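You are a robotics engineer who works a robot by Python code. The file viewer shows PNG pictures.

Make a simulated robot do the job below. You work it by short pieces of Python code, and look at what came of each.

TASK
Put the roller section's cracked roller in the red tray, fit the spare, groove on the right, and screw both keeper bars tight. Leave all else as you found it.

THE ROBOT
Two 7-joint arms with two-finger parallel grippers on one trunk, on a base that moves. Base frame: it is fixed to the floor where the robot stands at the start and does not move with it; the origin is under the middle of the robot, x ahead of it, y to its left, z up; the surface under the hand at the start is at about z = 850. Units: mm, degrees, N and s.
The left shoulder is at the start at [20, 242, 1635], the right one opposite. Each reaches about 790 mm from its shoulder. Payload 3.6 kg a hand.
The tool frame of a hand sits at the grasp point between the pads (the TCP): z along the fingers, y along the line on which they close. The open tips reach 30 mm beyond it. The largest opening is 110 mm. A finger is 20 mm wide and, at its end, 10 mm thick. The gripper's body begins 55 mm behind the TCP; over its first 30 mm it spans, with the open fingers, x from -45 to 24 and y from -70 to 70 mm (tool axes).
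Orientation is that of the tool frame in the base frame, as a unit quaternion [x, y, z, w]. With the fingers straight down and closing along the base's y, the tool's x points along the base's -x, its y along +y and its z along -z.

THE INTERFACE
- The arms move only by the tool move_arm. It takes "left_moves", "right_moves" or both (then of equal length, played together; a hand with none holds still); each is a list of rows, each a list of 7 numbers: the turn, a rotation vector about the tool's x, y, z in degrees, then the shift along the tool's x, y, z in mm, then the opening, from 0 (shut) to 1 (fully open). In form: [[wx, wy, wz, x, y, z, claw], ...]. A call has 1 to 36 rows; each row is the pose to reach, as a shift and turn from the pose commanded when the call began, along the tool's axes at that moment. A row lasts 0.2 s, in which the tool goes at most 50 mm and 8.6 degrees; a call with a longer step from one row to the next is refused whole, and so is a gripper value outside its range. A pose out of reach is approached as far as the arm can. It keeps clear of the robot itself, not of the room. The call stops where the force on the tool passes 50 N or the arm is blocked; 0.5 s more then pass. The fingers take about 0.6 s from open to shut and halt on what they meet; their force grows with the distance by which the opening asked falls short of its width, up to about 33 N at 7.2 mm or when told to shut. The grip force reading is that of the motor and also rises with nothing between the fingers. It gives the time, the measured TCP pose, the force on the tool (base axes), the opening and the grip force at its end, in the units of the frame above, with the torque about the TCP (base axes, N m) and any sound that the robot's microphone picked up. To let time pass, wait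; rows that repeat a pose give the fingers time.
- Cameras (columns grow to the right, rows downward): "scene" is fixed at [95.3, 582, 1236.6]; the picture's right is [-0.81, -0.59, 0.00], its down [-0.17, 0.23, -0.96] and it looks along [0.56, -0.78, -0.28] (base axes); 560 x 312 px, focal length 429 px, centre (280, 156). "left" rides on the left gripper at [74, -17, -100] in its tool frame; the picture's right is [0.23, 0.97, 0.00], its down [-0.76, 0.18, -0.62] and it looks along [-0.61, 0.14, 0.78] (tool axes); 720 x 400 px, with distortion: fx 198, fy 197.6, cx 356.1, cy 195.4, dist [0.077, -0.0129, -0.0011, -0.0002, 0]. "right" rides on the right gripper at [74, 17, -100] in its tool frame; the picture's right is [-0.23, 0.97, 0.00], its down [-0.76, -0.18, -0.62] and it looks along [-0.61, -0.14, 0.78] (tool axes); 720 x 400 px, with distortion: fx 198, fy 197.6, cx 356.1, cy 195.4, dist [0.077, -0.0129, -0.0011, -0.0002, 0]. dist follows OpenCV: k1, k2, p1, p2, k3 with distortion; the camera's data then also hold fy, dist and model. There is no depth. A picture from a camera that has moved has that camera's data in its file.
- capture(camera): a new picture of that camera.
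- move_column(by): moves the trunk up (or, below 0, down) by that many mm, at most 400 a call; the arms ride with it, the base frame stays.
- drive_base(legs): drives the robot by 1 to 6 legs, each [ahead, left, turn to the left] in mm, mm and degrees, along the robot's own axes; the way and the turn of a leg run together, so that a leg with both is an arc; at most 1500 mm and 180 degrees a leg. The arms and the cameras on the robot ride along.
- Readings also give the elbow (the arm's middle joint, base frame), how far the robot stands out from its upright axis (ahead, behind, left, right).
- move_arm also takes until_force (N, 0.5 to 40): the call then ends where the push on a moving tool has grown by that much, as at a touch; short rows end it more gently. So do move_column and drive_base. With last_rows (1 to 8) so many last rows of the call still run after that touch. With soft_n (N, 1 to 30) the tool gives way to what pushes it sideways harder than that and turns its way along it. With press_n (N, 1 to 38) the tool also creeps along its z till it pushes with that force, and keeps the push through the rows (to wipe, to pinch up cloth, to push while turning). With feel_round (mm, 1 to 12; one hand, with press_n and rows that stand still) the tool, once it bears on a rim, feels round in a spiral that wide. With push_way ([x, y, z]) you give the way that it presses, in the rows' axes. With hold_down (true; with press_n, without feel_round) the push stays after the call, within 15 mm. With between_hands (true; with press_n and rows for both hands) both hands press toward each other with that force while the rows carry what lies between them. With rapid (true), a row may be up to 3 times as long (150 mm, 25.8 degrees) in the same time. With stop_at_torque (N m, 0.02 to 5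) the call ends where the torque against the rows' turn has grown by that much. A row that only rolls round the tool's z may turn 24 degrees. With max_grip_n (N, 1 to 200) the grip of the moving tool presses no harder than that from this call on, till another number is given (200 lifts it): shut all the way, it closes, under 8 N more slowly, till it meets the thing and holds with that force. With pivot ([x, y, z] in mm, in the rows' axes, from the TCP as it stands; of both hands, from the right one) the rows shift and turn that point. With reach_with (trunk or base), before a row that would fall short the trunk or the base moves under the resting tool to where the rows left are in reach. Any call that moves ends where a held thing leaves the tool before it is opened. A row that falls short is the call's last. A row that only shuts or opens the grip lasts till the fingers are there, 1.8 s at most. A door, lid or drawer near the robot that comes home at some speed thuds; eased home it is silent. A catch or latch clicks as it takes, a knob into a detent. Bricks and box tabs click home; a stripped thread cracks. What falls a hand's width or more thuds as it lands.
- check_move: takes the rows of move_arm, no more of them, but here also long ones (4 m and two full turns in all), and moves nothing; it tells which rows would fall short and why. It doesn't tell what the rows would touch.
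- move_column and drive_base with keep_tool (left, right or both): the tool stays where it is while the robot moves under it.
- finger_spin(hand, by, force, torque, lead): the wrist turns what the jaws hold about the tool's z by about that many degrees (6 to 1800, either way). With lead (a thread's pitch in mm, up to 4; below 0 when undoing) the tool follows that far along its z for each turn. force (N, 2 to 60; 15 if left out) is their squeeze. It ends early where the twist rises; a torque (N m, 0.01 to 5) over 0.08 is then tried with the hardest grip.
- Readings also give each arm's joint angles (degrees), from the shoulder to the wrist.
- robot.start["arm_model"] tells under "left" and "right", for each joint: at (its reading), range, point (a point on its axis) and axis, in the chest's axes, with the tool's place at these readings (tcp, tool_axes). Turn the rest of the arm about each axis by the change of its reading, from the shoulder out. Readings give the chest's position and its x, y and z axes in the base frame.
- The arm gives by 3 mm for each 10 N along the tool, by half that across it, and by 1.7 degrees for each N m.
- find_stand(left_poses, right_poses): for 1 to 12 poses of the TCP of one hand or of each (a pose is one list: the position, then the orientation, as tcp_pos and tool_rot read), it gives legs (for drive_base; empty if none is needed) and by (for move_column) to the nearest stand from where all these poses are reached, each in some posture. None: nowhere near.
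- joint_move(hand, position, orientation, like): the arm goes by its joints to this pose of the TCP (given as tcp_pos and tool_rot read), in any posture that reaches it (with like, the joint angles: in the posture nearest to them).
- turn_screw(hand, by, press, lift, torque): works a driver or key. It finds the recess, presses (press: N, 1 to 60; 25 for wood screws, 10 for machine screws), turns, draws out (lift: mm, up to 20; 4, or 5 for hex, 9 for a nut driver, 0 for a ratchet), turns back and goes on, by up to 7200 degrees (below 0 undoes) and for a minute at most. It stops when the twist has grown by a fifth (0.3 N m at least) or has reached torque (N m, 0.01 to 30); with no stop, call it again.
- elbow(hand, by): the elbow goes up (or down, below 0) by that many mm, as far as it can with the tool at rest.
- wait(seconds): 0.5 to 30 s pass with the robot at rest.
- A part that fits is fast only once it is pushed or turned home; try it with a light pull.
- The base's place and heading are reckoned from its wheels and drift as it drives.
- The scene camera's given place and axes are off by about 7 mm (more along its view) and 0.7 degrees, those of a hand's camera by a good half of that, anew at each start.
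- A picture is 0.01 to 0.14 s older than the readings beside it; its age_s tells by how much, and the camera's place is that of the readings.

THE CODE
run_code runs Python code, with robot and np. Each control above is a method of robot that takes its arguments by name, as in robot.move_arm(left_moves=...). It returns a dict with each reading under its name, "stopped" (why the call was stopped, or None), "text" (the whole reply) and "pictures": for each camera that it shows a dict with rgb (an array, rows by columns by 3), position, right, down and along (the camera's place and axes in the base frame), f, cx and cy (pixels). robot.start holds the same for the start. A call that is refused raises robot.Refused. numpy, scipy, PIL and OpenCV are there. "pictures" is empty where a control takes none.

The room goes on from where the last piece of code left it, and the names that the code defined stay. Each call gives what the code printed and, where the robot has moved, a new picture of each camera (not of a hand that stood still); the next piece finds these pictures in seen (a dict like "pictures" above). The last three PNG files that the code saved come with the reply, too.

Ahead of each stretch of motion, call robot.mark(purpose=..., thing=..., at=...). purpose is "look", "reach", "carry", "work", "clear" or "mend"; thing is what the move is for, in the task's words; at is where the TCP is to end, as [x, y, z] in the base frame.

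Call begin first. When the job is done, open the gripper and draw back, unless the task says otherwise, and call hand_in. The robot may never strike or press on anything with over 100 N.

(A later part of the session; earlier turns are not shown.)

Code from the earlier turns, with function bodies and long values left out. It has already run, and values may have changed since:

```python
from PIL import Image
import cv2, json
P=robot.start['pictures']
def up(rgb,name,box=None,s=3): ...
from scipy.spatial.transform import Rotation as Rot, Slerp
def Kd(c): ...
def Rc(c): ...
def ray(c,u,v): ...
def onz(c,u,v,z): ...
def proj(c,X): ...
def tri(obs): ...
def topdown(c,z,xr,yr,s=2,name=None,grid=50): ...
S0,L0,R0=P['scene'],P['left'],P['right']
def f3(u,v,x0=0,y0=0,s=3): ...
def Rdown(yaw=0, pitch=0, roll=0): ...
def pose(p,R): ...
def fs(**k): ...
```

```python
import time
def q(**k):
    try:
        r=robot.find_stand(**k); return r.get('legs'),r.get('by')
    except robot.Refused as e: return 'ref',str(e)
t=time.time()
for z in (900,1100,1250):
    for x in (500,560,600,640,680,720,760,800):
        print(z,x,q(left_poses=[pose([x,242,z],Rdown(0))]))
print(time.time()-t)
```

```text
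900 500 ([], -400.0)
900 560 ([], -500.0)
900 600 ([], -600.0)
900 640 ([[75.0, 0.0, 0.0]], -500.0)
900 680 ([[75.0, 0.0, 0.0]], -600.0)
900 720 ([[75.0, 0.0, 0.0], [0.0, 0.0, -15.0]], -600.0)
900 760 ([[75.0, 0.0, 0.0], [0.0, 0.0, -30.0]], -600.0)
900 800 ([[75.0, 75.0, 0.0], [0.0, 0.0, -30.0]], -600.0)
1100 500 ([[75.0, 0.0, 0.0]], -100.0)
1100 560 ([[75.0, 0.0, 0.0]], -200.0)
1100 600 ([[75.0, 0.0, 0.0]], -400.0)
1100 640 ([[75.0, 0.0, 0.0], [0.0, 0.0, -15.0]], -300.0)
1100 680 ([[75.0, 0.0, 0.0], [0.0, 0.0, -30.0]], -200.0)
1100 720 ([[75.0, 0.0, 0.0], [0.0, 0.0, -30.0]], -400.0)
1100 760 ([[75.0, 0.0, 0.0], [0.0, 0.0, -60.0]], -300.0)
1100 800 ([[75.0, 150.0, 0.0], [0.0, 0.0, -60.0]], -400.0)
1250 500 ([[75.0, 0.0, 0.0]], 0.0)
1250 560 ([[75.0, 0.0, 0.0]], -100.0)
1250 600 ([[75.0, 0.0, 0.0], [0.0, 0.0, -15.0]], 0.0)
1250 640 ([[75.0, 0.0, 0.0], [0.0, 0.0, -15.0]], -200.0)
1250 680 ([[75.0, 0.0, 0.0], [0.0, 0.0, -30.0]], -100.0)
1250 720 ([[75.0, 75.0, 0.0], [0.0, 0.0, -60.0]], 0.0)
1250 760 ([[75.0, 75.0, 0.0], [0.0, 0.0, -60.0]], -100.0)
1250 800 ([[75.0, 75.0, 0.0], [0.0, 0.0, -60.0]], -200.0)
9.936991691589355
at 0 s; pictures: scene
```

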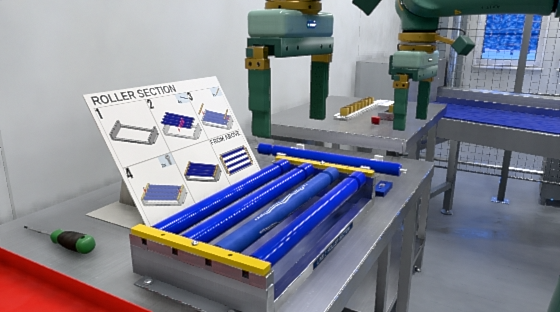

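```python
ST=robot.start
CMD={h:(np.array(ST[h+'_tcp_pos'],float),Rot.from_quat(ST[h+'_tool_rot'])) for h in('left','right')}
def row(p0,R0_,p,R,g):
    w=(R0_.inv()*R).as_rotvec(degrees=True); d=R0_.inv().apply(np.array(p,float)-p0)
    return [float(a) for a in list(w)+list(d)+[g]]
for x in (620,660,700,740,780,820,860,900):
    r=robot.check_move(left_moves=[row(*CMD['left'],[x,242,885],Rdown(0),1)])
    print(x,r['text'][:600]); 
print(r.keys())
```

```text
620 left hand would fall short: row 1 (row 1: the arm is stretched; short by 230.0 mm and 0.0 degrees; the last pose is in reach with the trunk moved by -450.0 mm; with reach_with the robot looks for a place from which the rows are in reach)
660 left hand would fall short: row 1 (row 1: the arm is stretched; short by 258.0 mm and 0.0 degrees; the last pose is in reach with the trunk moved by -550.0 mm; with reach_with the robot looks for a place from which the rows are in reach)
700 left hand would fall short: row 1 (row 1: the arm is stretched; short by 287.0 mm and 0.0 degrees; the last pose is in reach with the trunk moved by -650.0 mm; with reach_with the robot looks for a place from which the rows are in reach)
740 left hand would fall short: row 1 (row 1: the arm is stretched; short by 320.0 mm and 0.0 degrees; the last pose is in reach with the trunk moved by -650.0 mm; with reach_with the robot looks for a place from which the rows are in reach)
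780 left hand would fall short: row 1 (row 1: the arm is stretched; short by 351.0 mm and 0.0 degrees; no clear posture reaches the last pose from here; it does with the base 300.0 mm ahead and 0.0 to the left and the trunk moved by -300.0; with reach_with the robot looks for a place from which the rows are in reach)
820 left hand would fall short: row 1 (row 1: the arm is stretched; short by 384.0 mm and 0.0 degrees; no clear posture reaches the last pose from here; it does with the base 300.0 mm ahead and 0.0 to the left and the trunk moved by -300.0; with reach_with the robot looks for a place from which the rows are in reach)
860 left hand would fall short: row 1 (row 1: the arm is stretched; short by 419.0 mm and 0.0 degrees; no clear posture reaches the last pose from here; it does with the base 450.0 mm ahead and 0.0 to the left and the trunk moved by -300.0; with reach_with the robot looks for a place from which the rows are in reach)
900 left hand would fall short: row 1 (row 1: the arm is stretched; short by 452.0 mm and 0.0 degrees; no clear posture reaches the last pose from here; it does with the base 450.0 mm ahead and 0.0 to the left and the trunk moved by -300.0; with reach_with the robot looks for a place from which the rows are in reach)
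dict_keys(['stopped', 'text', 'left hand would fall short', 'pictures'])
at 0 s; pictures: scene
```

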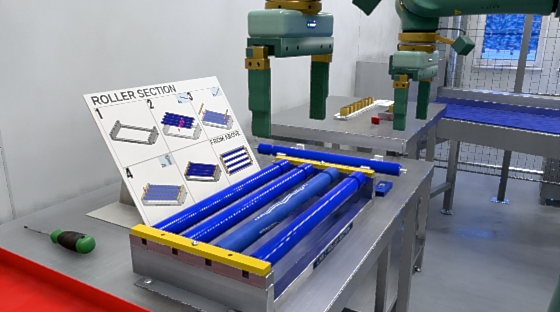

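```python
def zoom(c,box,s,name=None,pts=(),lines=(),grid=10):
    im=Image.fromarray(np.asarray(c['rgb']).clip(0,255).astype(np.uint8)).crop(box)
    im=np.ascontiguousarray(np.array(im.resize((im.width*s,im.height*s),Image.BICUBIC)))
    T=lambda uv:(int(round((uv[0]-box[0]+.5)*s-.5)),int(round((uv[1]-box[1]+.5)*s-.5)))
    if grid:
        for u in range(-(-box[0]//grid)*grid,box[2],grid):
            x=T((u,0))[0];cv2.line(im,(x,0),(x,8),(255,0,255),1);cv2.putText(im,str(u),(x-12,20),0,0.4,(255,0,255),1)
            for v in range(-(-box[1]//grid)*grid,box[3],grid): cv2.circle(im,T((u,v)),1,(255,0,255),-1)
        for v in range(-(-box[1]//grid)*grid,box[3],grid):
            y=T((0,v))[1];cv2.line(im,(0,y),(8,y),(255,0,255),1);cv2.putText(im,str(v),(10,y+4),0,0.4,(255,0,255),1)
    for X in pts:
        uv=proj(c,X)[0]
        if uv[0]>-5e3: cv2.drawMarker(im,T(uv),(255,0,0),cv2.MARKER_CROSS,10,1)
    for ln in lines:
        ln=np.array(ln,float)
        for a,b in zip(ln[:-1],ln[1:]):
            uv=proj(c,a+np.linspace(0,1,20)[:,None]*(b-a))
            for u0,u1 in zip(uv[:-1],uv[1:]):
                if u0[0]>-5e3 and u1[0]>-5e3: cv2.line(im,T(u0),T(u1),(255,60,0),1,cv2.LINE_AA)
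    if name: Image.fromarray(im).save(name)
    return im
def tool(r,h): return np.array(r[h+'_tcp_pos'],float),Rot.from_quat(r[h+'_tool_rot'])
def fingerlines(r,h):
    p,R=tool(r,h);w=r[h+'_grip_width']/2;L=[]
    for s in(-1,1):
        L.append([[10,s*w,-40],[10,s*w,30],[-10,s*w,30],[-10,s*w,-40]])
        L.append([[10,s*w,30],[10,s*(w+10),30],[10,s*(w+10),5]])
    return [p+R.apply(l) for l in L]
def avg(cam,n=6):
    cs=[robot.capture(camera=cam)['pictures'][cam] for i in range(n)]
    c=dict(cs[-1]); c['rgb']=np.mean([np.asarray(k['rgb'],float) for k in cs],0).round().astype(np.uint8); return c
S0=avg('scene',10);L0=avg('left');R0=avg('right')
print(L0['position'],R0['position'])
for h,c in(('left',L0),('right',R0)):
    p,R=tool(ST,h); print(h,R.inv().apply(c['position']-p),R.inv().apply(Rc(c)).round(4).tolist())
zoom(L0,(190,110,500,240),5,'a.png',lines=fingerlines(ST,'left'))
zoom(R0,(220,120,530,250),5,'b.png',lines=fingerlines(ST,'right'))
zoom(S0,(235,40,440,150),8,'c.png',lines=fingerlines(ST,'right')+fingerlines(ST,'left'))
```

```text
[ 310.2  129.6 1254.4] [ 283.2 -190.1 1200.1]
left [ 74.5  -17.   -99.65] [[0.2272, 0.9738, -0.0021], [-0.7635, 0.1768, -0.6212], [-0.6045, 0.1428, 0.7837]]
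right [  72.43   16.16 -100.4 ] [[-0.2264, 0.9741, -0.0003], [-0.7624, -0.1773, -0.6224], [-0.6063, -0.1406, 0.7827]]
at 0 s; pictures: a.png, b.png, c.png
```

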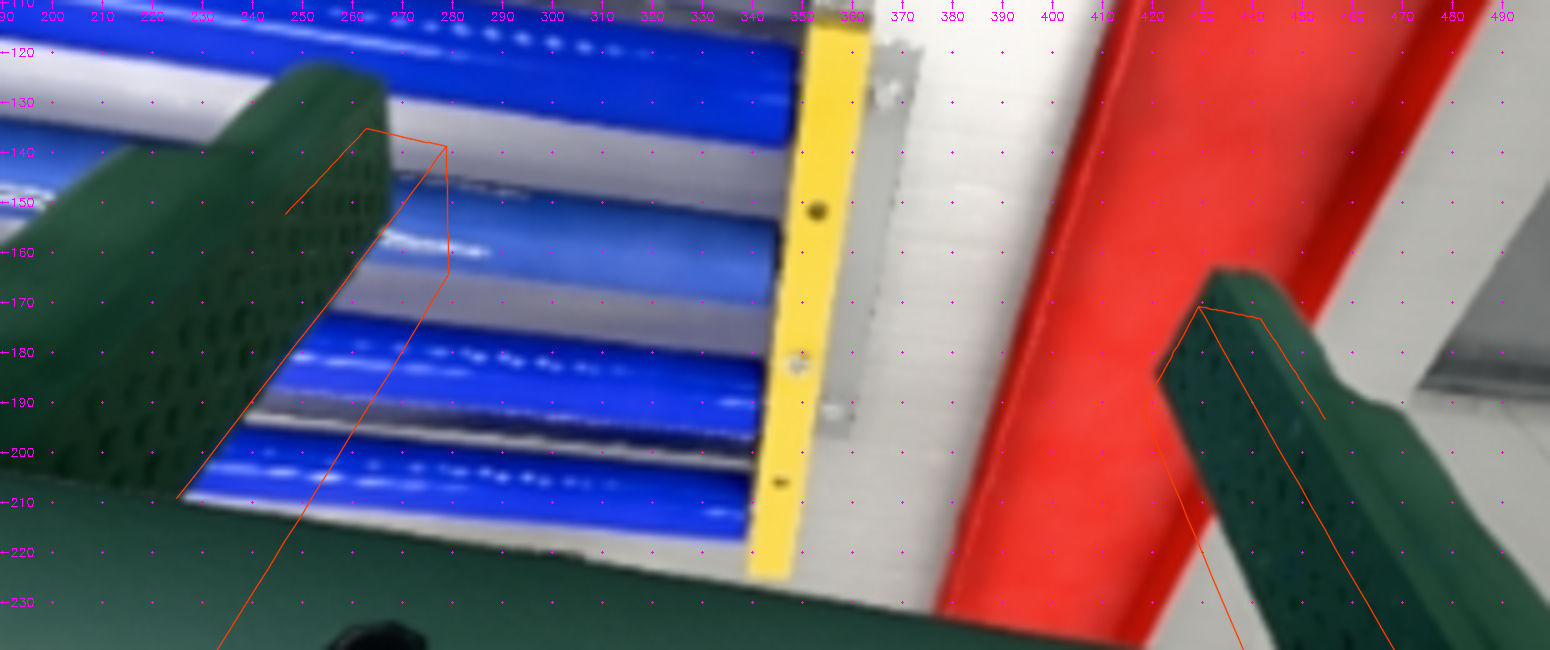

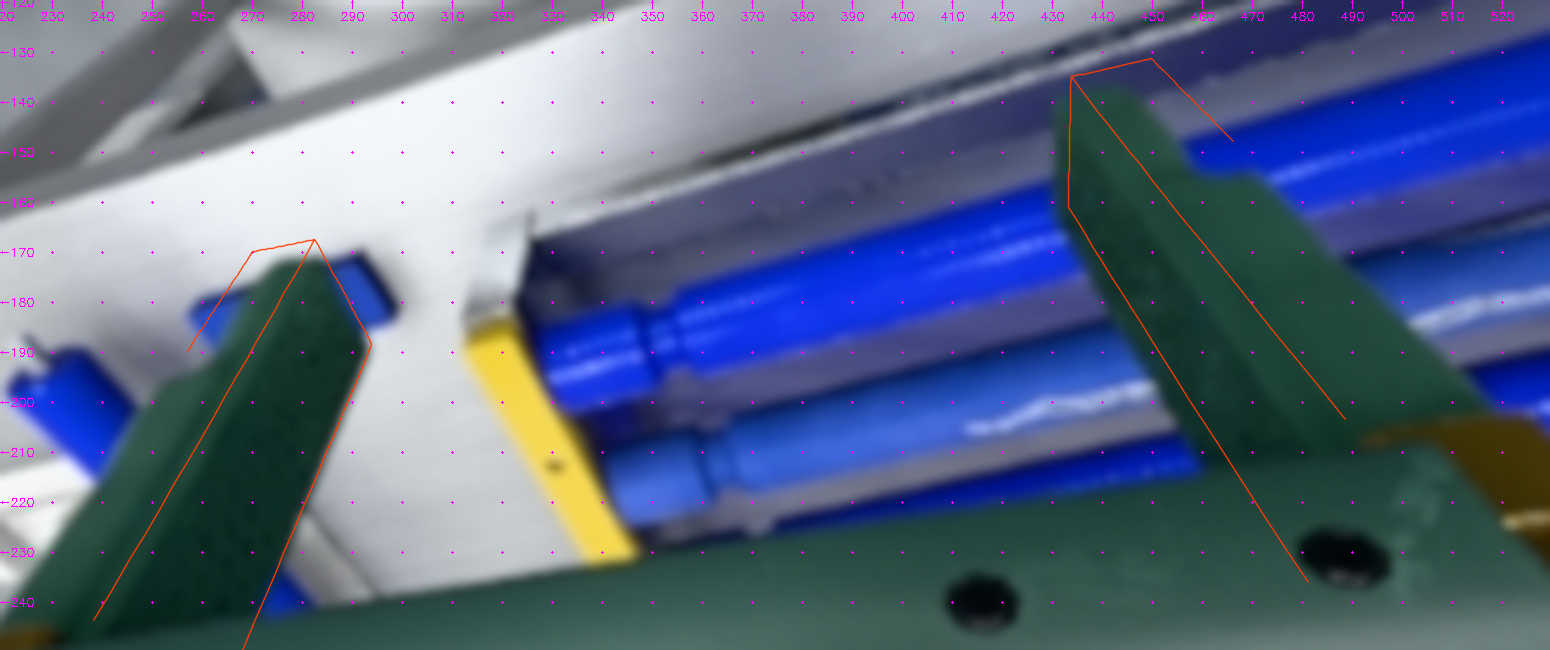

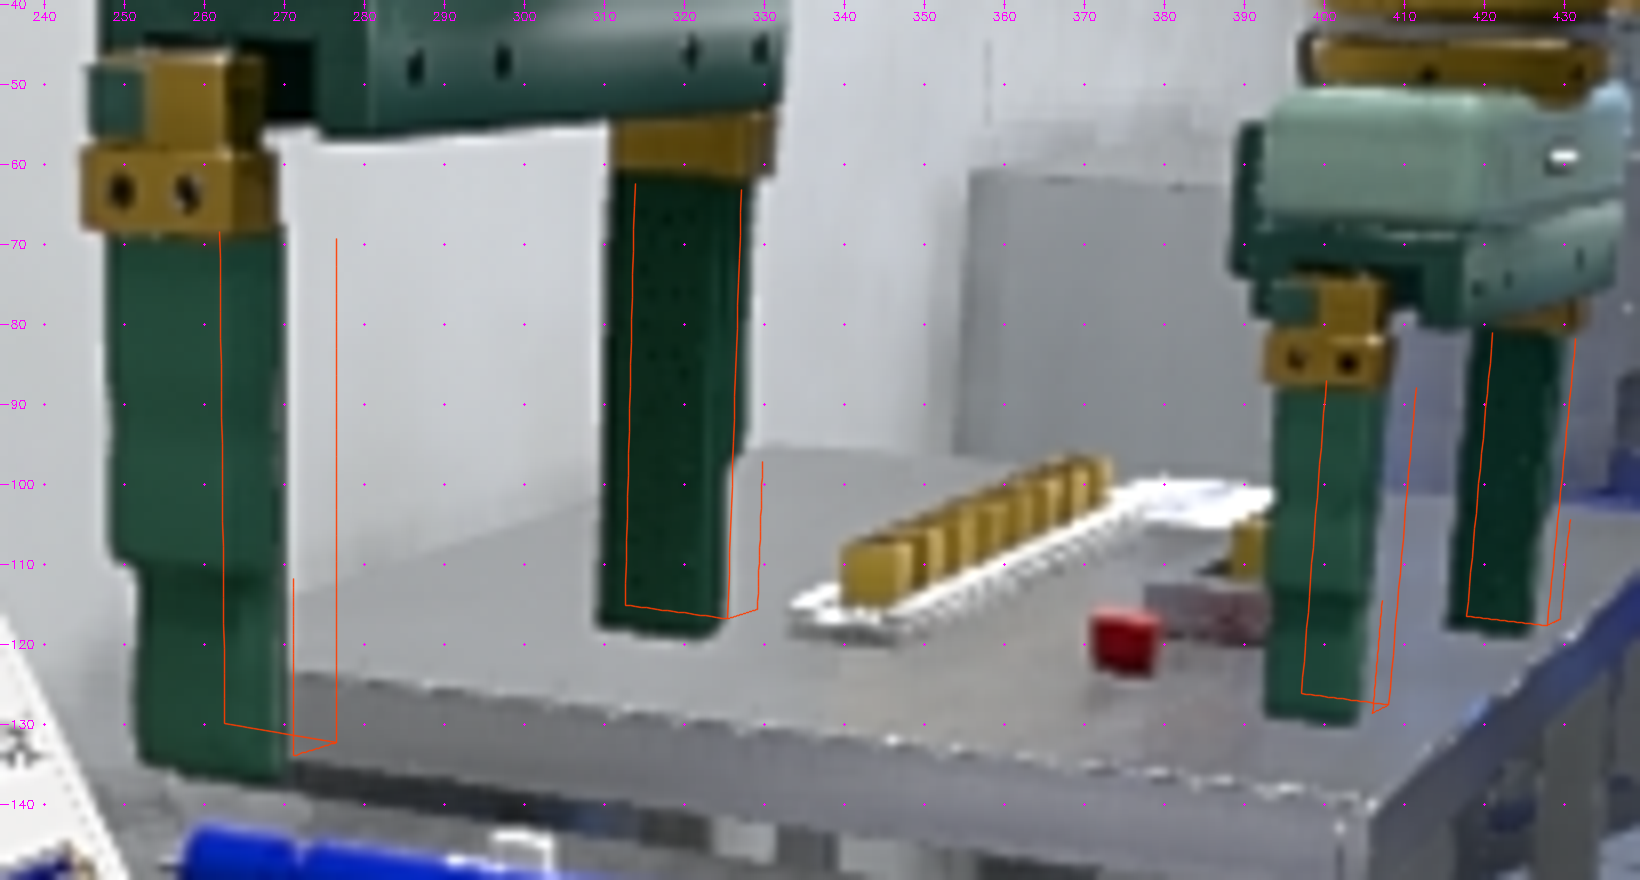

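```python
def blob(c,u,v,r=4,dark=True,ch=None,it=3):
    im=np.asarray(c['rgb'],float); g=im.mean(2) if ch is None else im@np.array(ch,float)
    for i in range(it):
        u0,v0=int(round(u)),int(round(v));R=int(np.ceil(r))+1
        V,U=np.mgrid[v0-R:v0+R+1,u0-R:u0+R+1];w=g[V,U];d=np.hypot(U-u,V-v)
        bg=np.median(w[(d>r-1)&(d<=r+.5)]);w=(bg-w) if dark else (w-bg)
        w=np.clip(w-0.25*w[d<=r].max(),0,None)*(d<=r)
        u,v=(w*U).sum()/w.sum(),(w*V).sum()/w.sum()
    return round(float(u),2),round(float(v),2)
RG=[.5,.5,0]
for n,c,l in(('L',L0,[(353,152),(345.6,206),(23.7,107),(87.5,181.5)]),('R',R0,[(658,129.4),(615.7,201),(330.7,212.7)]),('S',S0,[(230,254.7),(162.3,234.3)])):
    print(n,[blob(c,u,v,3.5,True,RG) for u,v in l])
zoom(L0,(0,40,130,240),6,'a.png')
zoom(R0,(560,50,720,240),6,'b.png')
a=zoom(L0,(135,210,550,300),4);b=zoom(R0,(135,210,550,300),4)
Image.fromarray(np.vstack([a,b])).save('c.png')
```

```text
L [(352.99, 151.86), (345.58, 206.07), (23.47, 107.02), (87.66, 181.39)]
R [(658.72, 129.24), (615.84, 201.08), (330.55, 212.87)]
S [(229.75, 254.51), (162.36, 234.25)]
at 0 s; pictures: a.png, b.png, c.png
```

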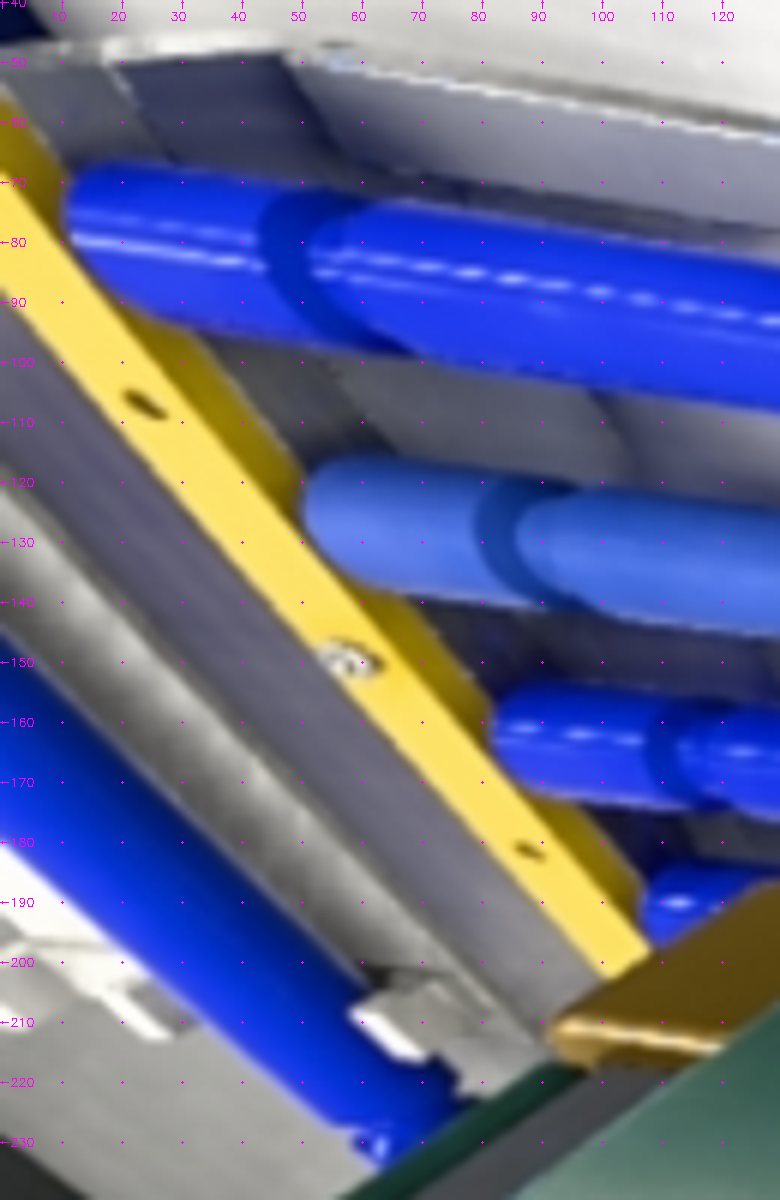

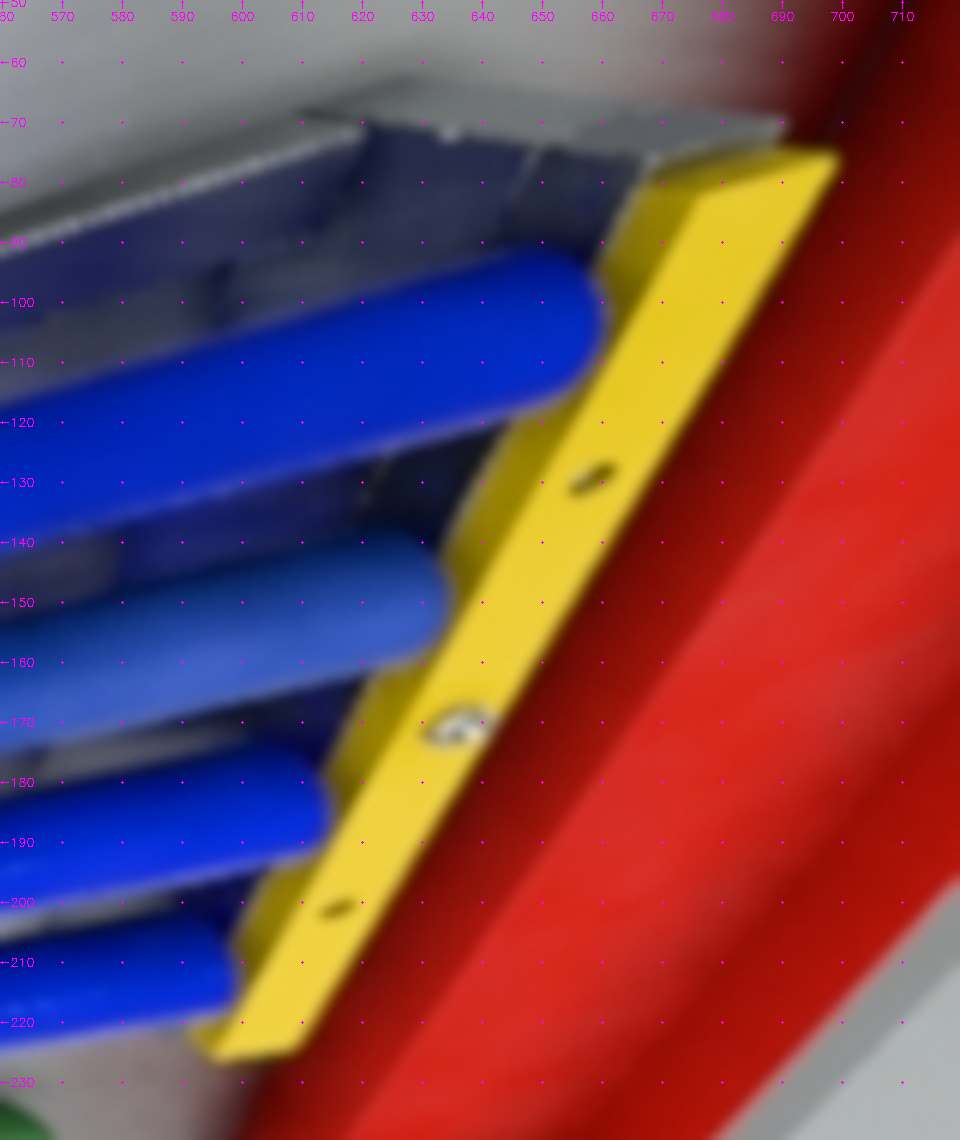

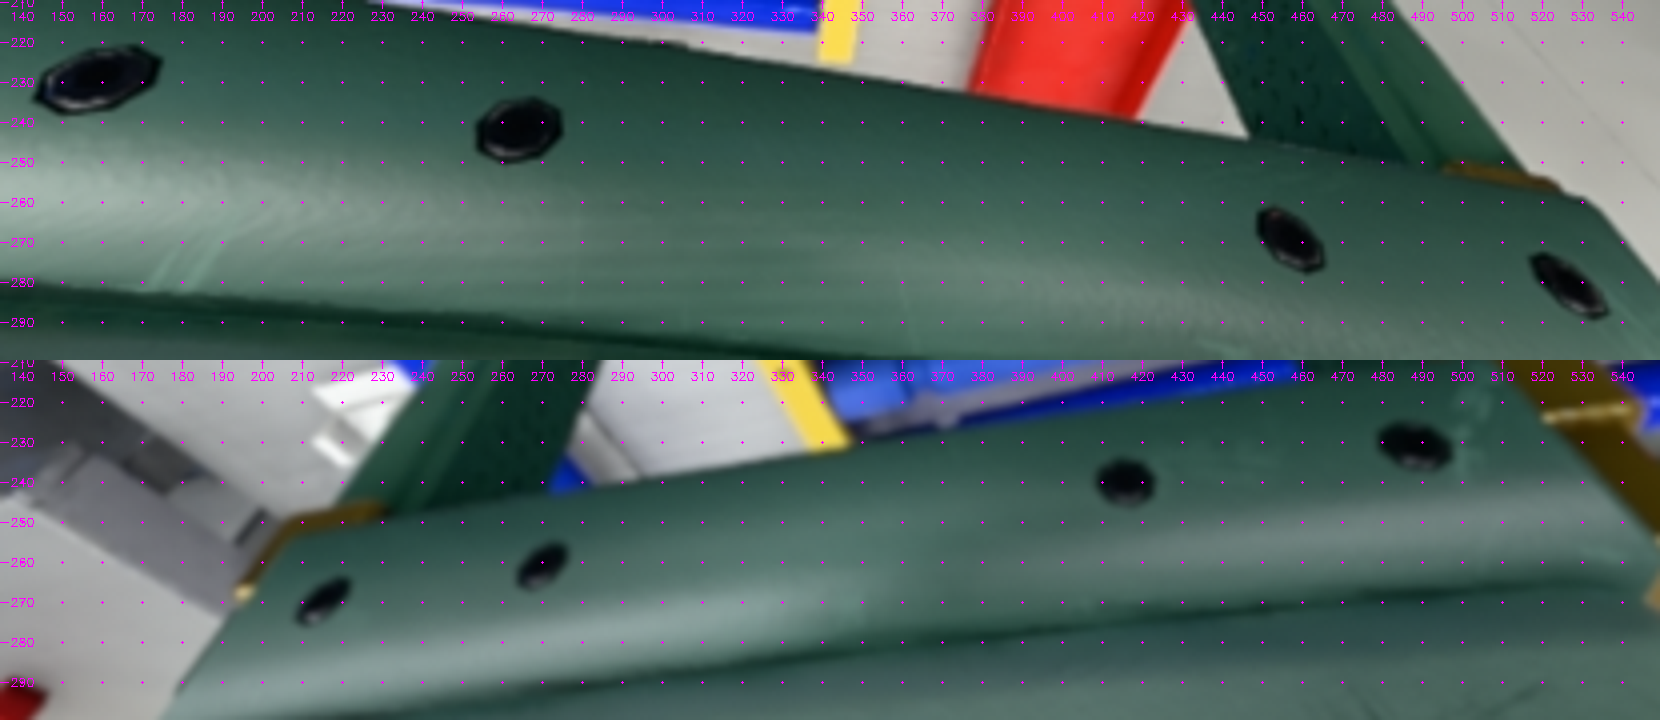

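```python
from scipy.optimize import least_squares
def ortho(M):
    U,_,Vt=np.linalg.svd(np.array(M,float));return U@Vt
MOUNT={'left':(np.array([73.7,-17.2,-100.]),ortho([[0.228,0.9737,0],[-0.762,0.1784,-0.6224],[-0.606,0.1419,0.7827]])),
       'right':(np.array([73.7,17.2,-100.]),ortho([[-0.228,0.9737,0],[-0.762,-0.1784,-0.6224],[-0.606,-0.1419,0.7827]])),
       'scene':(np.array(S0['position'],float),ortho(Rc(S0)))}
SH={};OBS=[];STAND=0;LAST=ST
PAR={};PRI={}
def par(n,v,sd):
    if n not in PAR: PAR[n]=np.atleast_1d(np.array(v,float)).copy()
    PRI[n]=(np.atleast_1d(np.array(v,float)),np.broadcast_to(np.array(sd,float),PAR[n].shape))
par('cam_scene',np.zeros(6),[.7,.7,.7,7,7,15])
for h in('left','right'): par('cam_'+h,np.zeros(6),[.45,.45,.45,4,4,10])
par('st0',np.zeros(3),1e-3)
def addshot(name,cam,c,r):
    T={h:tool(r,h) for h in('left','right')}
    if cam!='scene':
        mp,mR=MOUNT[cam];R2=Rot.from_matrix(ortho(Rc(c)).T@mR);p2=np.array(c['position'])-R2.apply(mp)
        p,R=T[cam];T[cam]=((p+p2)/2,Rot.concatenate([R,R2]).mean())
    SH[name]=dict(cam=cam,c=c,T=T,st=STAND,g={h:r[h+'_grip_width'] for h in T})
    for h in T: par('n_%s_%s'%(name,h),np.zeros(6),[.08]*3+[.5]*3)
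def stT(k,Q=None):
    d=(Q or PAR)['st%d'%k];a=np.radians(d[2]);M=np.array([[np.cos(a),-np.sin(a),0],[np.sin(a),np.cos(a),0],[0,0,1]]);c0=np.array([100.,0,0])
    return M,c0-M@c0+np.array([d[0],d[1],0])
def rv(w): return cv2.Rodrigues(np.radians(np.array(w,float)))[0]
def toolW(name,h,Q=None):
    Q=Q or PAR;s=SH[name];p,R=s['T'][h];n=Q['n_%s_%s'%(name,h)];M,t=stT(s['st'],Q)
    return M@(p+n[3:])+t,M@rv(n[:3])@R.as_matrix()
def mount(cam,Q=None):
    d=(Q or PAR)['cam_'+cam];mp,mR=MOUNT[cam];return mp+mR.T@d[3:],rv(d[:3])@mR
def C(name,Q=None,frame='world'):
    s=SH[name];mp,mR=mount(s['cam'],Q)
    if s['cam']!='scene':
        p,R=toolW(name,s['cam'],Q);mp=p+R@mp;mR=mR@R.T
    if frame!='world':
        p,R=toolW(name,frame,Q);mp=R.T@(mp-p);mR=mR@R
    c=dict(s['c']);c.update(position=mp,right=mR[0],down=mR[1],along=mR[2]);return c
par('sec',[570,-60,6,922],[30,30,3,20]);par('dim',[67,232,131,10,3],[10,20,10,3,2])
par('gh',[24,22,42,-65,9],[1,10,10,10,1])
def SEC(a,b,z=0,Q=None):
    x,y,th,zt=(Q or PAR)['sec'];t=np.radians(th);return np.array([x+a*np.cos(t)-b*np.sin(t),y+a*np.sin(t)+b*np.cos(t),zt+z])
def PT(pt,name,Q=None):
    Q=Q or PAR;k=pt[0];a,b,l,w,hs=Q['dim']
    if k=='hole': return SEC(pt[2]*a,pt[1]*b,0,Q)
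    if k=='screw': return SEC(0,pt[1]*b,hs,Q)
    if k=='corner': return SEC(pt[2]*l,pt[1]*b+pt[3]*w,0,Q)
    if k=='free': return Q['p_'+pt[1]]
    if k=='fn': return pt[1](Q)
    p,R=toolW(name,pt[1],Q);g=Q['gh']
    if k=='gh': return p+R@np.array([g[0],np.sign(pt[2])*g[abs(pt[2])],g[3]])
    if k=='tip': return p+R@np.array([pt[3]*g[4],pt[2]*SH[name]['g'][pt[1]]/2,30])
    if k=='intool': return p+R@Q['p_'+pt[2]]
def ob(name,pt,u,v,sd=0.5): OBS.append((name,pt,u,v,sd))
def solve(show=2.0):
    used=set(o[0] for o in OBS)
    need=set('n_%s_%s'%(o[0],SH[o[0]]['cam']) for o in OBS)|set('n_%s_%s'%(o[0],o[1][1]) for o in OBS if o[1][0] in('gh','tip','intool'))
    keys=[k for k in PAR if not k.startswith('n_') or k in need];idx=np.cumsum([0]+[len(PAR[k]) for k in keys])
    by={n:[o for o in OBS if o[0]==n] for n in used}
    def un(x):
        Q=dict(PAR);Q.update({k:x[idx[i]:idx[i+1]] for i,k in enumerate(keys)});return Q
    m=np.concatenate([PRI[k][0] for k in keys]);sd=np.concatenate([PRI[k][1] for k in keys])
    def res(x):
        Q=un(x);o=[(x-m)/sd]
        for n,l in by.items():
            o.append(((proj(C(n,Q),[PT(a[1],n,Q) for a in l])-np.array([a[2:4] for a in l]))/np.array([a[4] for a in l])[:,None]).ravel())
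        return np.concatenate(o)
    s=least_squares(res,np.concatenate([PAR[k] for k in keys]),loss='soft_l1',f_scale=2.5,max_nfev=30,x_scale='jac')
    PAR.update({k:v.copy() for k,v in un(s.x).items()})
    cov=np.sqrt(np.diag(np.linalg.inv(s.jac.T@s.jac)))
    for i,k in enumerate(keys):
        if not k.startswith('n_') and k!='st0': print(k,PAR[k],'+-',cov[idx[i]:idx[i+1]])
    for n,pt,u,v,sd in OBS:
        e=proj(C(n),PT(pt,n))[0]-[u,v]
        if np.abs(e).max()>show*sd: print('  res',n,pt,e)
    print('cost',s.cost,len(OBS))
addshot('S0','scene',S0,ST);addshot('L0','left',L0,ST);addshot('R0','right',R0,ST)
ob('L0',('hole',1,-1),352.99,151.86,.3);ob('L0',('hole',1,1),345.58,206.07,.3);ob('L0',('hole',-1,-1),23.8,107.1,.4);ob('L0',('hole',-1,1),87.7,181.4,.4)
ob('R0',('hole',1,-1),658.4,129.4,.4);ob('R0',('hole',1,1),615.84,201.08,.4);ob('R0',('hole',-1,-1),330.55,212.87,.3)
ob('S0',('hole',1,-1),229.75,254.51,.3);ob('S0',('hole',1,1),162.36,234.25,.3);ob('S0',('hole',-1,-1),346.4,166.8,1)
ob('L0',('screw',1),349,182.2,.6);ob('L0',('screw',-1),57.2,150,.8);ob('R0',('screw',1),636.3,170.6,.7);ob('S0',('screw',1),194.6,242.3,.6);ob('S0',('screw',-1),322,161.8,.7)
ob('R0',('corner',1,-1,1),700,75.3,1);ob('R0',('corner',1,-1,-1),676,82.5,1);ob('R0',('corner',1,1,1),609.3,224.2,1);ob('R0',('corner',1,1,-1),595,226.3,1)
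ob('L0',('corner',1,-1,1),363.8,116,.7);ob('L0',('corner',1,-1,-1),351.5,114,.7);ob('L0',('corner',1,1,1),347.3,225.3,.7);ob('L0',('corner',1,1,-1),338.8,224.4,.7)
ob('S0',('corner',1,-1,1),*f3(1293,487,120,215,9),.7);ob('S0',('corner',1,-1,-1),*f3(1360,432,120,215,9),.7);ob('S0',('corner',1,1,1),*f3(98,122,120,215,9),.7);ob('S0',('corner',1,1,-1),*f3(178,78,120,215,9),.7)
ob('R0',('corner',-1,-1,-1),312.7,189,1);ob('R0',('corner',-1,-1,1),322,186.8,1)
for n,c,h,l,rr in(('L0',L0,'left',[(159,229.3),(264.2,241.8),(457,269.3),(526.5,281)],19),('R0',R0,'right',[(215.3,270),(270,261),(415.8,240),(488.3,231)],13)):
    for k,(u,v) in zip((-2,-1,1,2),l): ob(n,('gh',h,k),u,v,.7)
for k,(u,v) in zip((2,1,-1,-2),[(286.4,48),(297.4,47.3),(321,46),(329.5,45.5)]): ob('S0',('gh','left',k),u,v,.5)
for k,(u,v) in zip((2,1,-1),[(419.3,75.3),(423.2,74.2),(432,71.8)]): ob('S0',('gh','right',k),u,v,.5)
ob('L0',('tip','left',-1,-1),267.5,147,1.2);ob('L0',('tip','left',1,-1),420.5,184.3,.8);ob('L0',('tip','left',-1,1),266.7,125.5,1.2);ob('L0',('tip','left',1,1),432.3,163,1.2)
ob('R0',('tip','right',1,-1),431,161.5,1.2);ob('R0',('tip','right',1,1),431,139,1.2);ob('R0',('tip','right',-1,-1),293.7,189.5,1);ob('R0',('tip','right',-1,1),283.5,171,1.2)
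ob('S0',('tip','left',-1,-1),309.2,117.6,.7);ob('S0',('tip','right',-1,-1),415.4,117.8,.7)
solve()
```

```text
cam_scene [ 0.03 -0.61 -0.04  0.68 -4.02 15.01] +- [0.14 0.15 0.12 1.55 1.76 2.88]
cam_left [ 0.3  -0.3   0.25  2.05  3.21 12.36] +- [0.16 0.13 0.1  0.25 0.44 0.59]
cam_right [-0.01 -0.03  0.19  0.2   0.43 -3.17] +- [0.17 0.15 0.11 0.33 0.48 0.67]
sec [562.94 -57.92   5.97 929.03] +- [1.5  0.79 0.13 1.41]
dim [ 63.95 231.73 125.13   9.8    2.67] +- [0.38 0.92 0.75 0.33 0.52]
gh [ 22.74  24.67  44.97 -62.71   8.9 ] +- [0.49 0.27 0.47 0.55 0.3 ]
  res L0 ('tip', 'left', -1, -1) [0.78 4.89]
cost 19.235512788825414 54
at 0 s; pictures: none, as the robot has not moved
```

```python
OBS[:]=[o for o in OBS if not(o[0]=='L0' and o[1]==('tip','left',-1,-1))]
cS,cL,cR=C('S0'),C('L0'),C('R0')
def toS(X):
    x,y,th,zt=PAR['sec'];t=np.radians(th);d=np.array(X)-[x,y,0];return np.array([d[0]*np.cos(t)+d[1]*np.sin(t),-d[0]*np.sin(t)+d[1]*np.cos(t),d[2]])
print('flange bolt',tri([(cS,*f3(250,600,120,215,9)),(cL,356,192)]))
print('flange corner',tri([(cS,*f3(122,622,120,215,9)),(cL,359.5,197)]))
print('driver butt centre',onz(cS,*f3(1060,550,10,205,14),866),'collar',onz(cS,*f3(665,435,10,205,14),865),'tip',onz(cS,*f3(200,303,10,205,14),862))
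X,e=tri([(cS,*f3(1335,322,240,130,8)),(cR,223.5,188.5)]);print('spare near tip',X,e,toS(X))
X2=onz(cS,*f3(120,145,240,130,8),X[2]);print('far tip',X2,toS(X2),np.linalg.norm(X2-X))
for n,X in(('tray near r',onz(cL,423,82,885)),('tray near l',onz(cL,496,93,885)),('tray far r',onz(cR,*f3(1335,695,160,30),885)),('far l',onz(cR,*f3(1525,668,160,30),885)),('far r bottom',onz(cR,*f3(1300,660,160,30),850)),
           ('card tl',tri([(cS,83,94)]*1+[(cS,83,94)])[0]*0),('card base',onz(cS,86,214,850)),('table corner',onz(cL,541,82,850)),('tc2',onz(cS,434,164,850)),('block',onz(cR,292,170,860)),('block',onz(cR,258,181,865))) if False else (('tray near r',onz(cL,423,82,885)),('tray near l',onz(cL,496,93,885)),('tray far r',onz(cR,*f3(1335,695,160,30),885)),('far l',onz(cR,*f3(1525,668,160,30),885)),('far r bottom',onz(cR,*f3(1300,660,160,30),850)),('card base',onz(cS,86,214,850)),('table corner',onz(cL,541,82,850)),('tc2',onz(cS,434,164,850)),('block',onz(cR,292,170,860)),('block',onz(cR,258,181,865))):
    print(n,X,toS(X))
# arm model
AM=ST['arm_model']
def fk(h,q):
    m=AM[h];R=np.eye(3);t=np.zeros(3);pts=[]
    for i in range(7):
        a=np.array(m['axis'][i]);a=a/np.linalg.norm(a);p=np.array(m['point'][i]);pts.append(R@p+t)
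        Ri=rv(a*(q[i]-m['at'][i]));t=t+R@(p-Ri@p);R=R@Ri
    return R@np.array(m['tcp'])+t,R@np.array(m['tool_axes']).T,np.array(pts)
def ik(h,p,R,q0,chest,w=1e-3):
    cp,cR_=chest;pl=cR_.T@(np.array(p)-cp);Rl=cR_.T@R.as_matrix();rg=np.array(AM[h]['range'])
    def f(q):
        a,b,_=fk(h,q);return np.concatenate([a-pl,3*np.degrees(cv2.Rodrigues(b@Rl.T)[0].ravel()),w*(q-q0)])
    s=least_squares(f,np.clip(q0,rg[:,0]+3.1,rg[:,1]-3.1),bounds=(rg[:,0]+3,rg[:,1]-3),max_nfev=60)
    return s.x,np.linalg.norm(s.fun[:6]),cR_@fk(h,s.x)[2][3]+cp
print(fk('left',ST['left_joint angles'])[0])
```

```text
flange bolt (array([616.6 , 205.47, 854.03]), array([0.42, 0.42]))
flange corner (array([634.09, 219.1 , 849.93]), array([0.03, 0.03]))
driver butt centre [787.78 204.83 866.  ] collar [862.18 216.38 865.  ] tip [961.02 230.26 862.  ]
spare near tip [ 450.86 -494.63  883.46] [2.43 2.43] [-156.9  -422.67  883.46]
far tip [ 906.41 -431.51  883.46] [ 302.74 -407.3   883.46] 459.8985811607253
tray near r [355.97 251.35 885.  ] [-173.66  329.13  885.  ]
tray near l [346.1  371.55 885.  ] [-170.97  449.7   885.  ]
tray far r [873.75 311.99 885.  ] [347.61 335.57 885.  ]
far l [858.64 426.09 885.  ] [344.46 450.62 885.  ]
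far r bottom [875.04 316.31 850.  ] [349.35 339.73 850.  ]
card base [941.46 112.13 850.  ] [394.16 129.74 850.  ]
table corner [319.64 455.12 850.  ] [-188.6   535.57  850.  ]
tc2 [ 432.49 -695.93  850.  ] [-196.12 -620.97  850.  ]
block [ 454.67 -360.82  860.  ] [-139.19 -289.99  860.  ]
block [ 461.51 -435.54  865.  ] [-140.17 -365.02  865.  ]
[ 383.3   147.51 -480.35]
at 0 s; pictures: none, as the robot has not moved
```

```python
def chest_at(bx,by,hd,dz,fw=20):
    M=rv([0,0,hd]);return np.array([bx,by,1634.4+dz])+M@np.array([fw,0,0]),M
for h in('left','right'):
    qq=np.array(ST[h+'_joint angles'])
    for dz in range(0,-501,-100):
        qq,e,el=ik(h,*CMD[h],qq,chest_at(0,0,0,dz,-dz*0.05),0.05);print(h,dz,qq.round(),round(e,1),el.round())
# handover: driver tip direction d (robot frame), left tool z perpendicular to it
def hand_R(yaw,dip,roll=0):
    RL=Rot.from_euler('z',yaw,degrees=True)*Rot.from_euler('y',dip,degrees=True)*Rot.from_euler('x',roll,degrees=True)*Rot.from_quat([0,1,0,0])
    return RL
for yaw,dip,roll in((90,0,0),(90,45,0),(90,45,-30),(70,45,-30),(90,60,-30),(90,90,-30),(60,60,0),(45,70,0)):
    RL=hand_R(yaw,dip,roll);d=RL.apply([-1,0,0]);RR=RL*Rot.from_euler('y',-90,degrees=True)
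    p=np.array([450,20,1100.]);ch=chest_at(0,0,0,-300,10)
    print(yaw,dip,roll,'d',d,'zL',RL.apply([0,0,1]),'zR',RR.apply([0,0,1]),'xR',RR.apply([1,0,0]))
    a=ik('left',p,RL,np.array(ST['left_joint angles']),ch,0.02);print('   L',a[0].round(),round(a[1],1),a[2].round())
    for sp in(0,90,-90):
        a=ik('right',p-45*d,RR*Rot.from_euler('z',sp,degrees=True),np.array(ST['right_joint angles']),ch,0.02);print('   R',sp,a[0].round(),round(a[1],1),a[2].round())
```

```text
left 0 [  10.   -5.  -11.   87.   38. -121.   53.] 0.0 [ 102.  207. 1334.]
left -100 [  11.  -20.   -0.  103.   41. -151.   58.] 0.1 [ 110.  135. 1253.]
left -200 [  11.  -20.   -7.  119.   47. -161.   66.] 44.4 [ 112.  132. 1153.]
left -300 [  12.  -20.  -13.  131.   42. -161.   65.] 95.3 [ 124.  129. 1056.]
left -400 [  19.  -20.  -19.  137.   35. -161.   62.] 144.1 [161. 126. 970.]
left -500 [  33.  -20.  -20.  136.   28. -161.   57.] 189.3 [224. 126. 906.]
right 0 [   4.    1.   -8.   85.   36. -108.   42.] 0.0 [  71. -245. 1326.]
right -100 [   4.  -11.    3.  105.   40. -137.   46.] 0.1 [  73. -183. 1231.]
right -200 [   7.  -20.    5.  120.   47. -161.   55.] 19.0 [  92. -137. 1146.]
right -300 [   6.  -20.   -3.  134.   41. -161.   53.] 71.0 [  93. -134. 1046.]
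right -400 [  11.  -20.  -11.  141.   29. -161.   49.] 121.0 [ 126. -130.  955.]
right -500 [  24.  -20.  -16.  141.   13. -161.   39.] 168.0 [ 189. -127.  881.]
90 0 0 d [0. 1. 0.] zL [ 0.  0. -1.] zR [ 0.  1. -0.] xR [ 0. -0. -1.]
   L [  30.  -20.  -18.   95.   57. -155.  169.] 56.4 [ 199.  127. 1097.]
   R 0 [  21.  -13.   11.   85.  118. -124.  -33.] 0.0 [ 166. -175. 1061.]
   R 90 [  20.   -5.    1.   85.  121. -110.   51.] 0.0 [ 164. -214. 1053.]
   R -90 [  54.   -4.  -25.    5.  161. -118.  169.] 110.1 [ 297. -206. 1176.]
90 45 0 d [ 0.    0.71 -0.71] zL [-0.   -0.71 -0.71] zR [ 0.    0.71 -0.71] xR [-0.   -0.71 -0.71]
   L [ 45.  23. -45.  97. 105. -93. 169.] 0.1 [ 253.  344. 1140.]
   R 0 [  36.    1.  -19.   98.  104. -131.    3.] 0.0 [ 234. -239. 1097.]
   R 90 [  38.    7.  -24.   98.  105. -122.   91.] 0.0 [ 241. -266. 1105.]
   R -90 [  4. -20.   3. 102.  77. -82. 169.] 190.7 [  80. -136. 1044.]
90 45 -30 d [ 0.    0.71 -0.71] zL [ 0.5  -0.61 -0.61] zR [ 0.    0.71 -0.71] xR [ 0.5  -0.61 -0.61]
   L [  11.  -20.   -7.  117.   53. -112.  151.] 0.0 [ 115.  132. 1054.]
   R 0 [  35.   -1.  -17.   98.  105. -134.  -26.] 0.0 [ 231. -229. 1095.]
   R 90 [  37.    5.  -23.   98.  105. -125.   61.] 0.0 [ 239. -258. 1102.]
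   R -90 [  14.  -20.    4.  102.   74. -106.  169.] 135.9 [ 130. -137. 1057.]
70 45 -30 d [ 0.24  0.66 -0.71] zL [ 0.26 -0.75 -0.61] zR [ 0.24  0.66 -0.71] xR [ 0.26 -0.75 -0.61]
   L [  19.  -20.    1.  109.   77. -132.  147.] 0.0 [ 154.  136. 1067.]
   R 0 [  28.    1.  -21.  112.   86. -123.  -14.] 0.0 [ 202. -237. 1073.]
   R 90 [  27.   -2.  -18.  112.   85. -126.   76.] 0.0 [ 197. -221. 1071.]
   R -90 [  0. -20.  -1. 113.  67. -83. 169.] 139.3 [  59. -134. 1042.]
90 60 -30 d [ 0.    0.5  -0.87] zL [ 0.5  -0.75 -0.43] zR [ 0.    0.5  -0.87] xR [ 0.5  -0.75 -0.43]
   L [   8.  -20.   -1.  116.   64. -103.  146.] 0.0 [ 100.  134. 1049.]
   R 0 [  44.    2.  -29.   96.  108. -142.  -11.] 0.0 [ 266. -236. 1129.]
   R 90 [  47.    7.  -35.   96.  107. -132.   75.] 0.0 [ 275. -262. 1141.]
   R -90 [  14.  -20.   -2.  108.   59. -108.  169.] 150.9 [ 129. -134. 1058.]
90 90 -30 d [ 0.  0. -1.] zL [ 0.5  -0.87 -0.  ] zR [ 0.  0. -1.] xR [ 0.5  -0.87  0.  ]
   L [  3. -20.   6. 107.  88. -86. 133.] 0.0 [  75.  138. 1043.]
   R 0 [  67.    0.  -58.   81.  124. -152.   11.] 0.0 [ 324. -218. 1229.]
   R 90 [  72.    3.  -65.   81.  122. -141.   95.] 0.0 [ 331. -229. 1249.]
   R -90 [  15.  -20.  -19.  113.   26. -115.  169.] 170.4 [ 130. -126. 1061.]
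60 60 0 d [ 0.25  0.43 -0.87] zL [-0.43 -0.75 -0.5 ] zR [ 0.25  0.43 -0.87] xR [-0.43 -0.75 -0.5 ]
   L [  47.   10.  -33.   69.  136. -125.  146.] 0.0 [ 273.  278. 1140.]
   R 0 [  38.    0.  -31.  109.   90. -140.   46.] 0.0 [ 242. -229. 1104.]
   R 90 [  38.   -0.  -31.  109.   90. -141.  136.] 0.0 [ 240. -227. 1103.]
   R -90 [  38.    1.  -32.  109.   90. -140.  -44.] 0.0 [ 242. -230. 1105.]
45 70 0 d [ 0.24  0.24 -0.94] zL [-0.66 -0.66 -0.34] zR [ 0.24  0.24 -0.94] xR [-0.66 -0.66 -0.34]
   L [  57.    4.  -40.   43.  161. -144.  140.] 0.1 [ 304.  243. 1183.]
   R 0 [  51.    4.  -46.  104.   99. -144.   75.] 0.0 [ 284. -245. 1152.]
   R 90 [  53.    7.  -49.  104.   98. -139.  164.] 0.1 [ 291. -257. 1163.]
   R -90 [  47.    1.  -42.  104.   99. -151.  -13.] 0.0 [ 275. -229. 1140.]
at 0 s; pictures: none, as the robot has not moved
```

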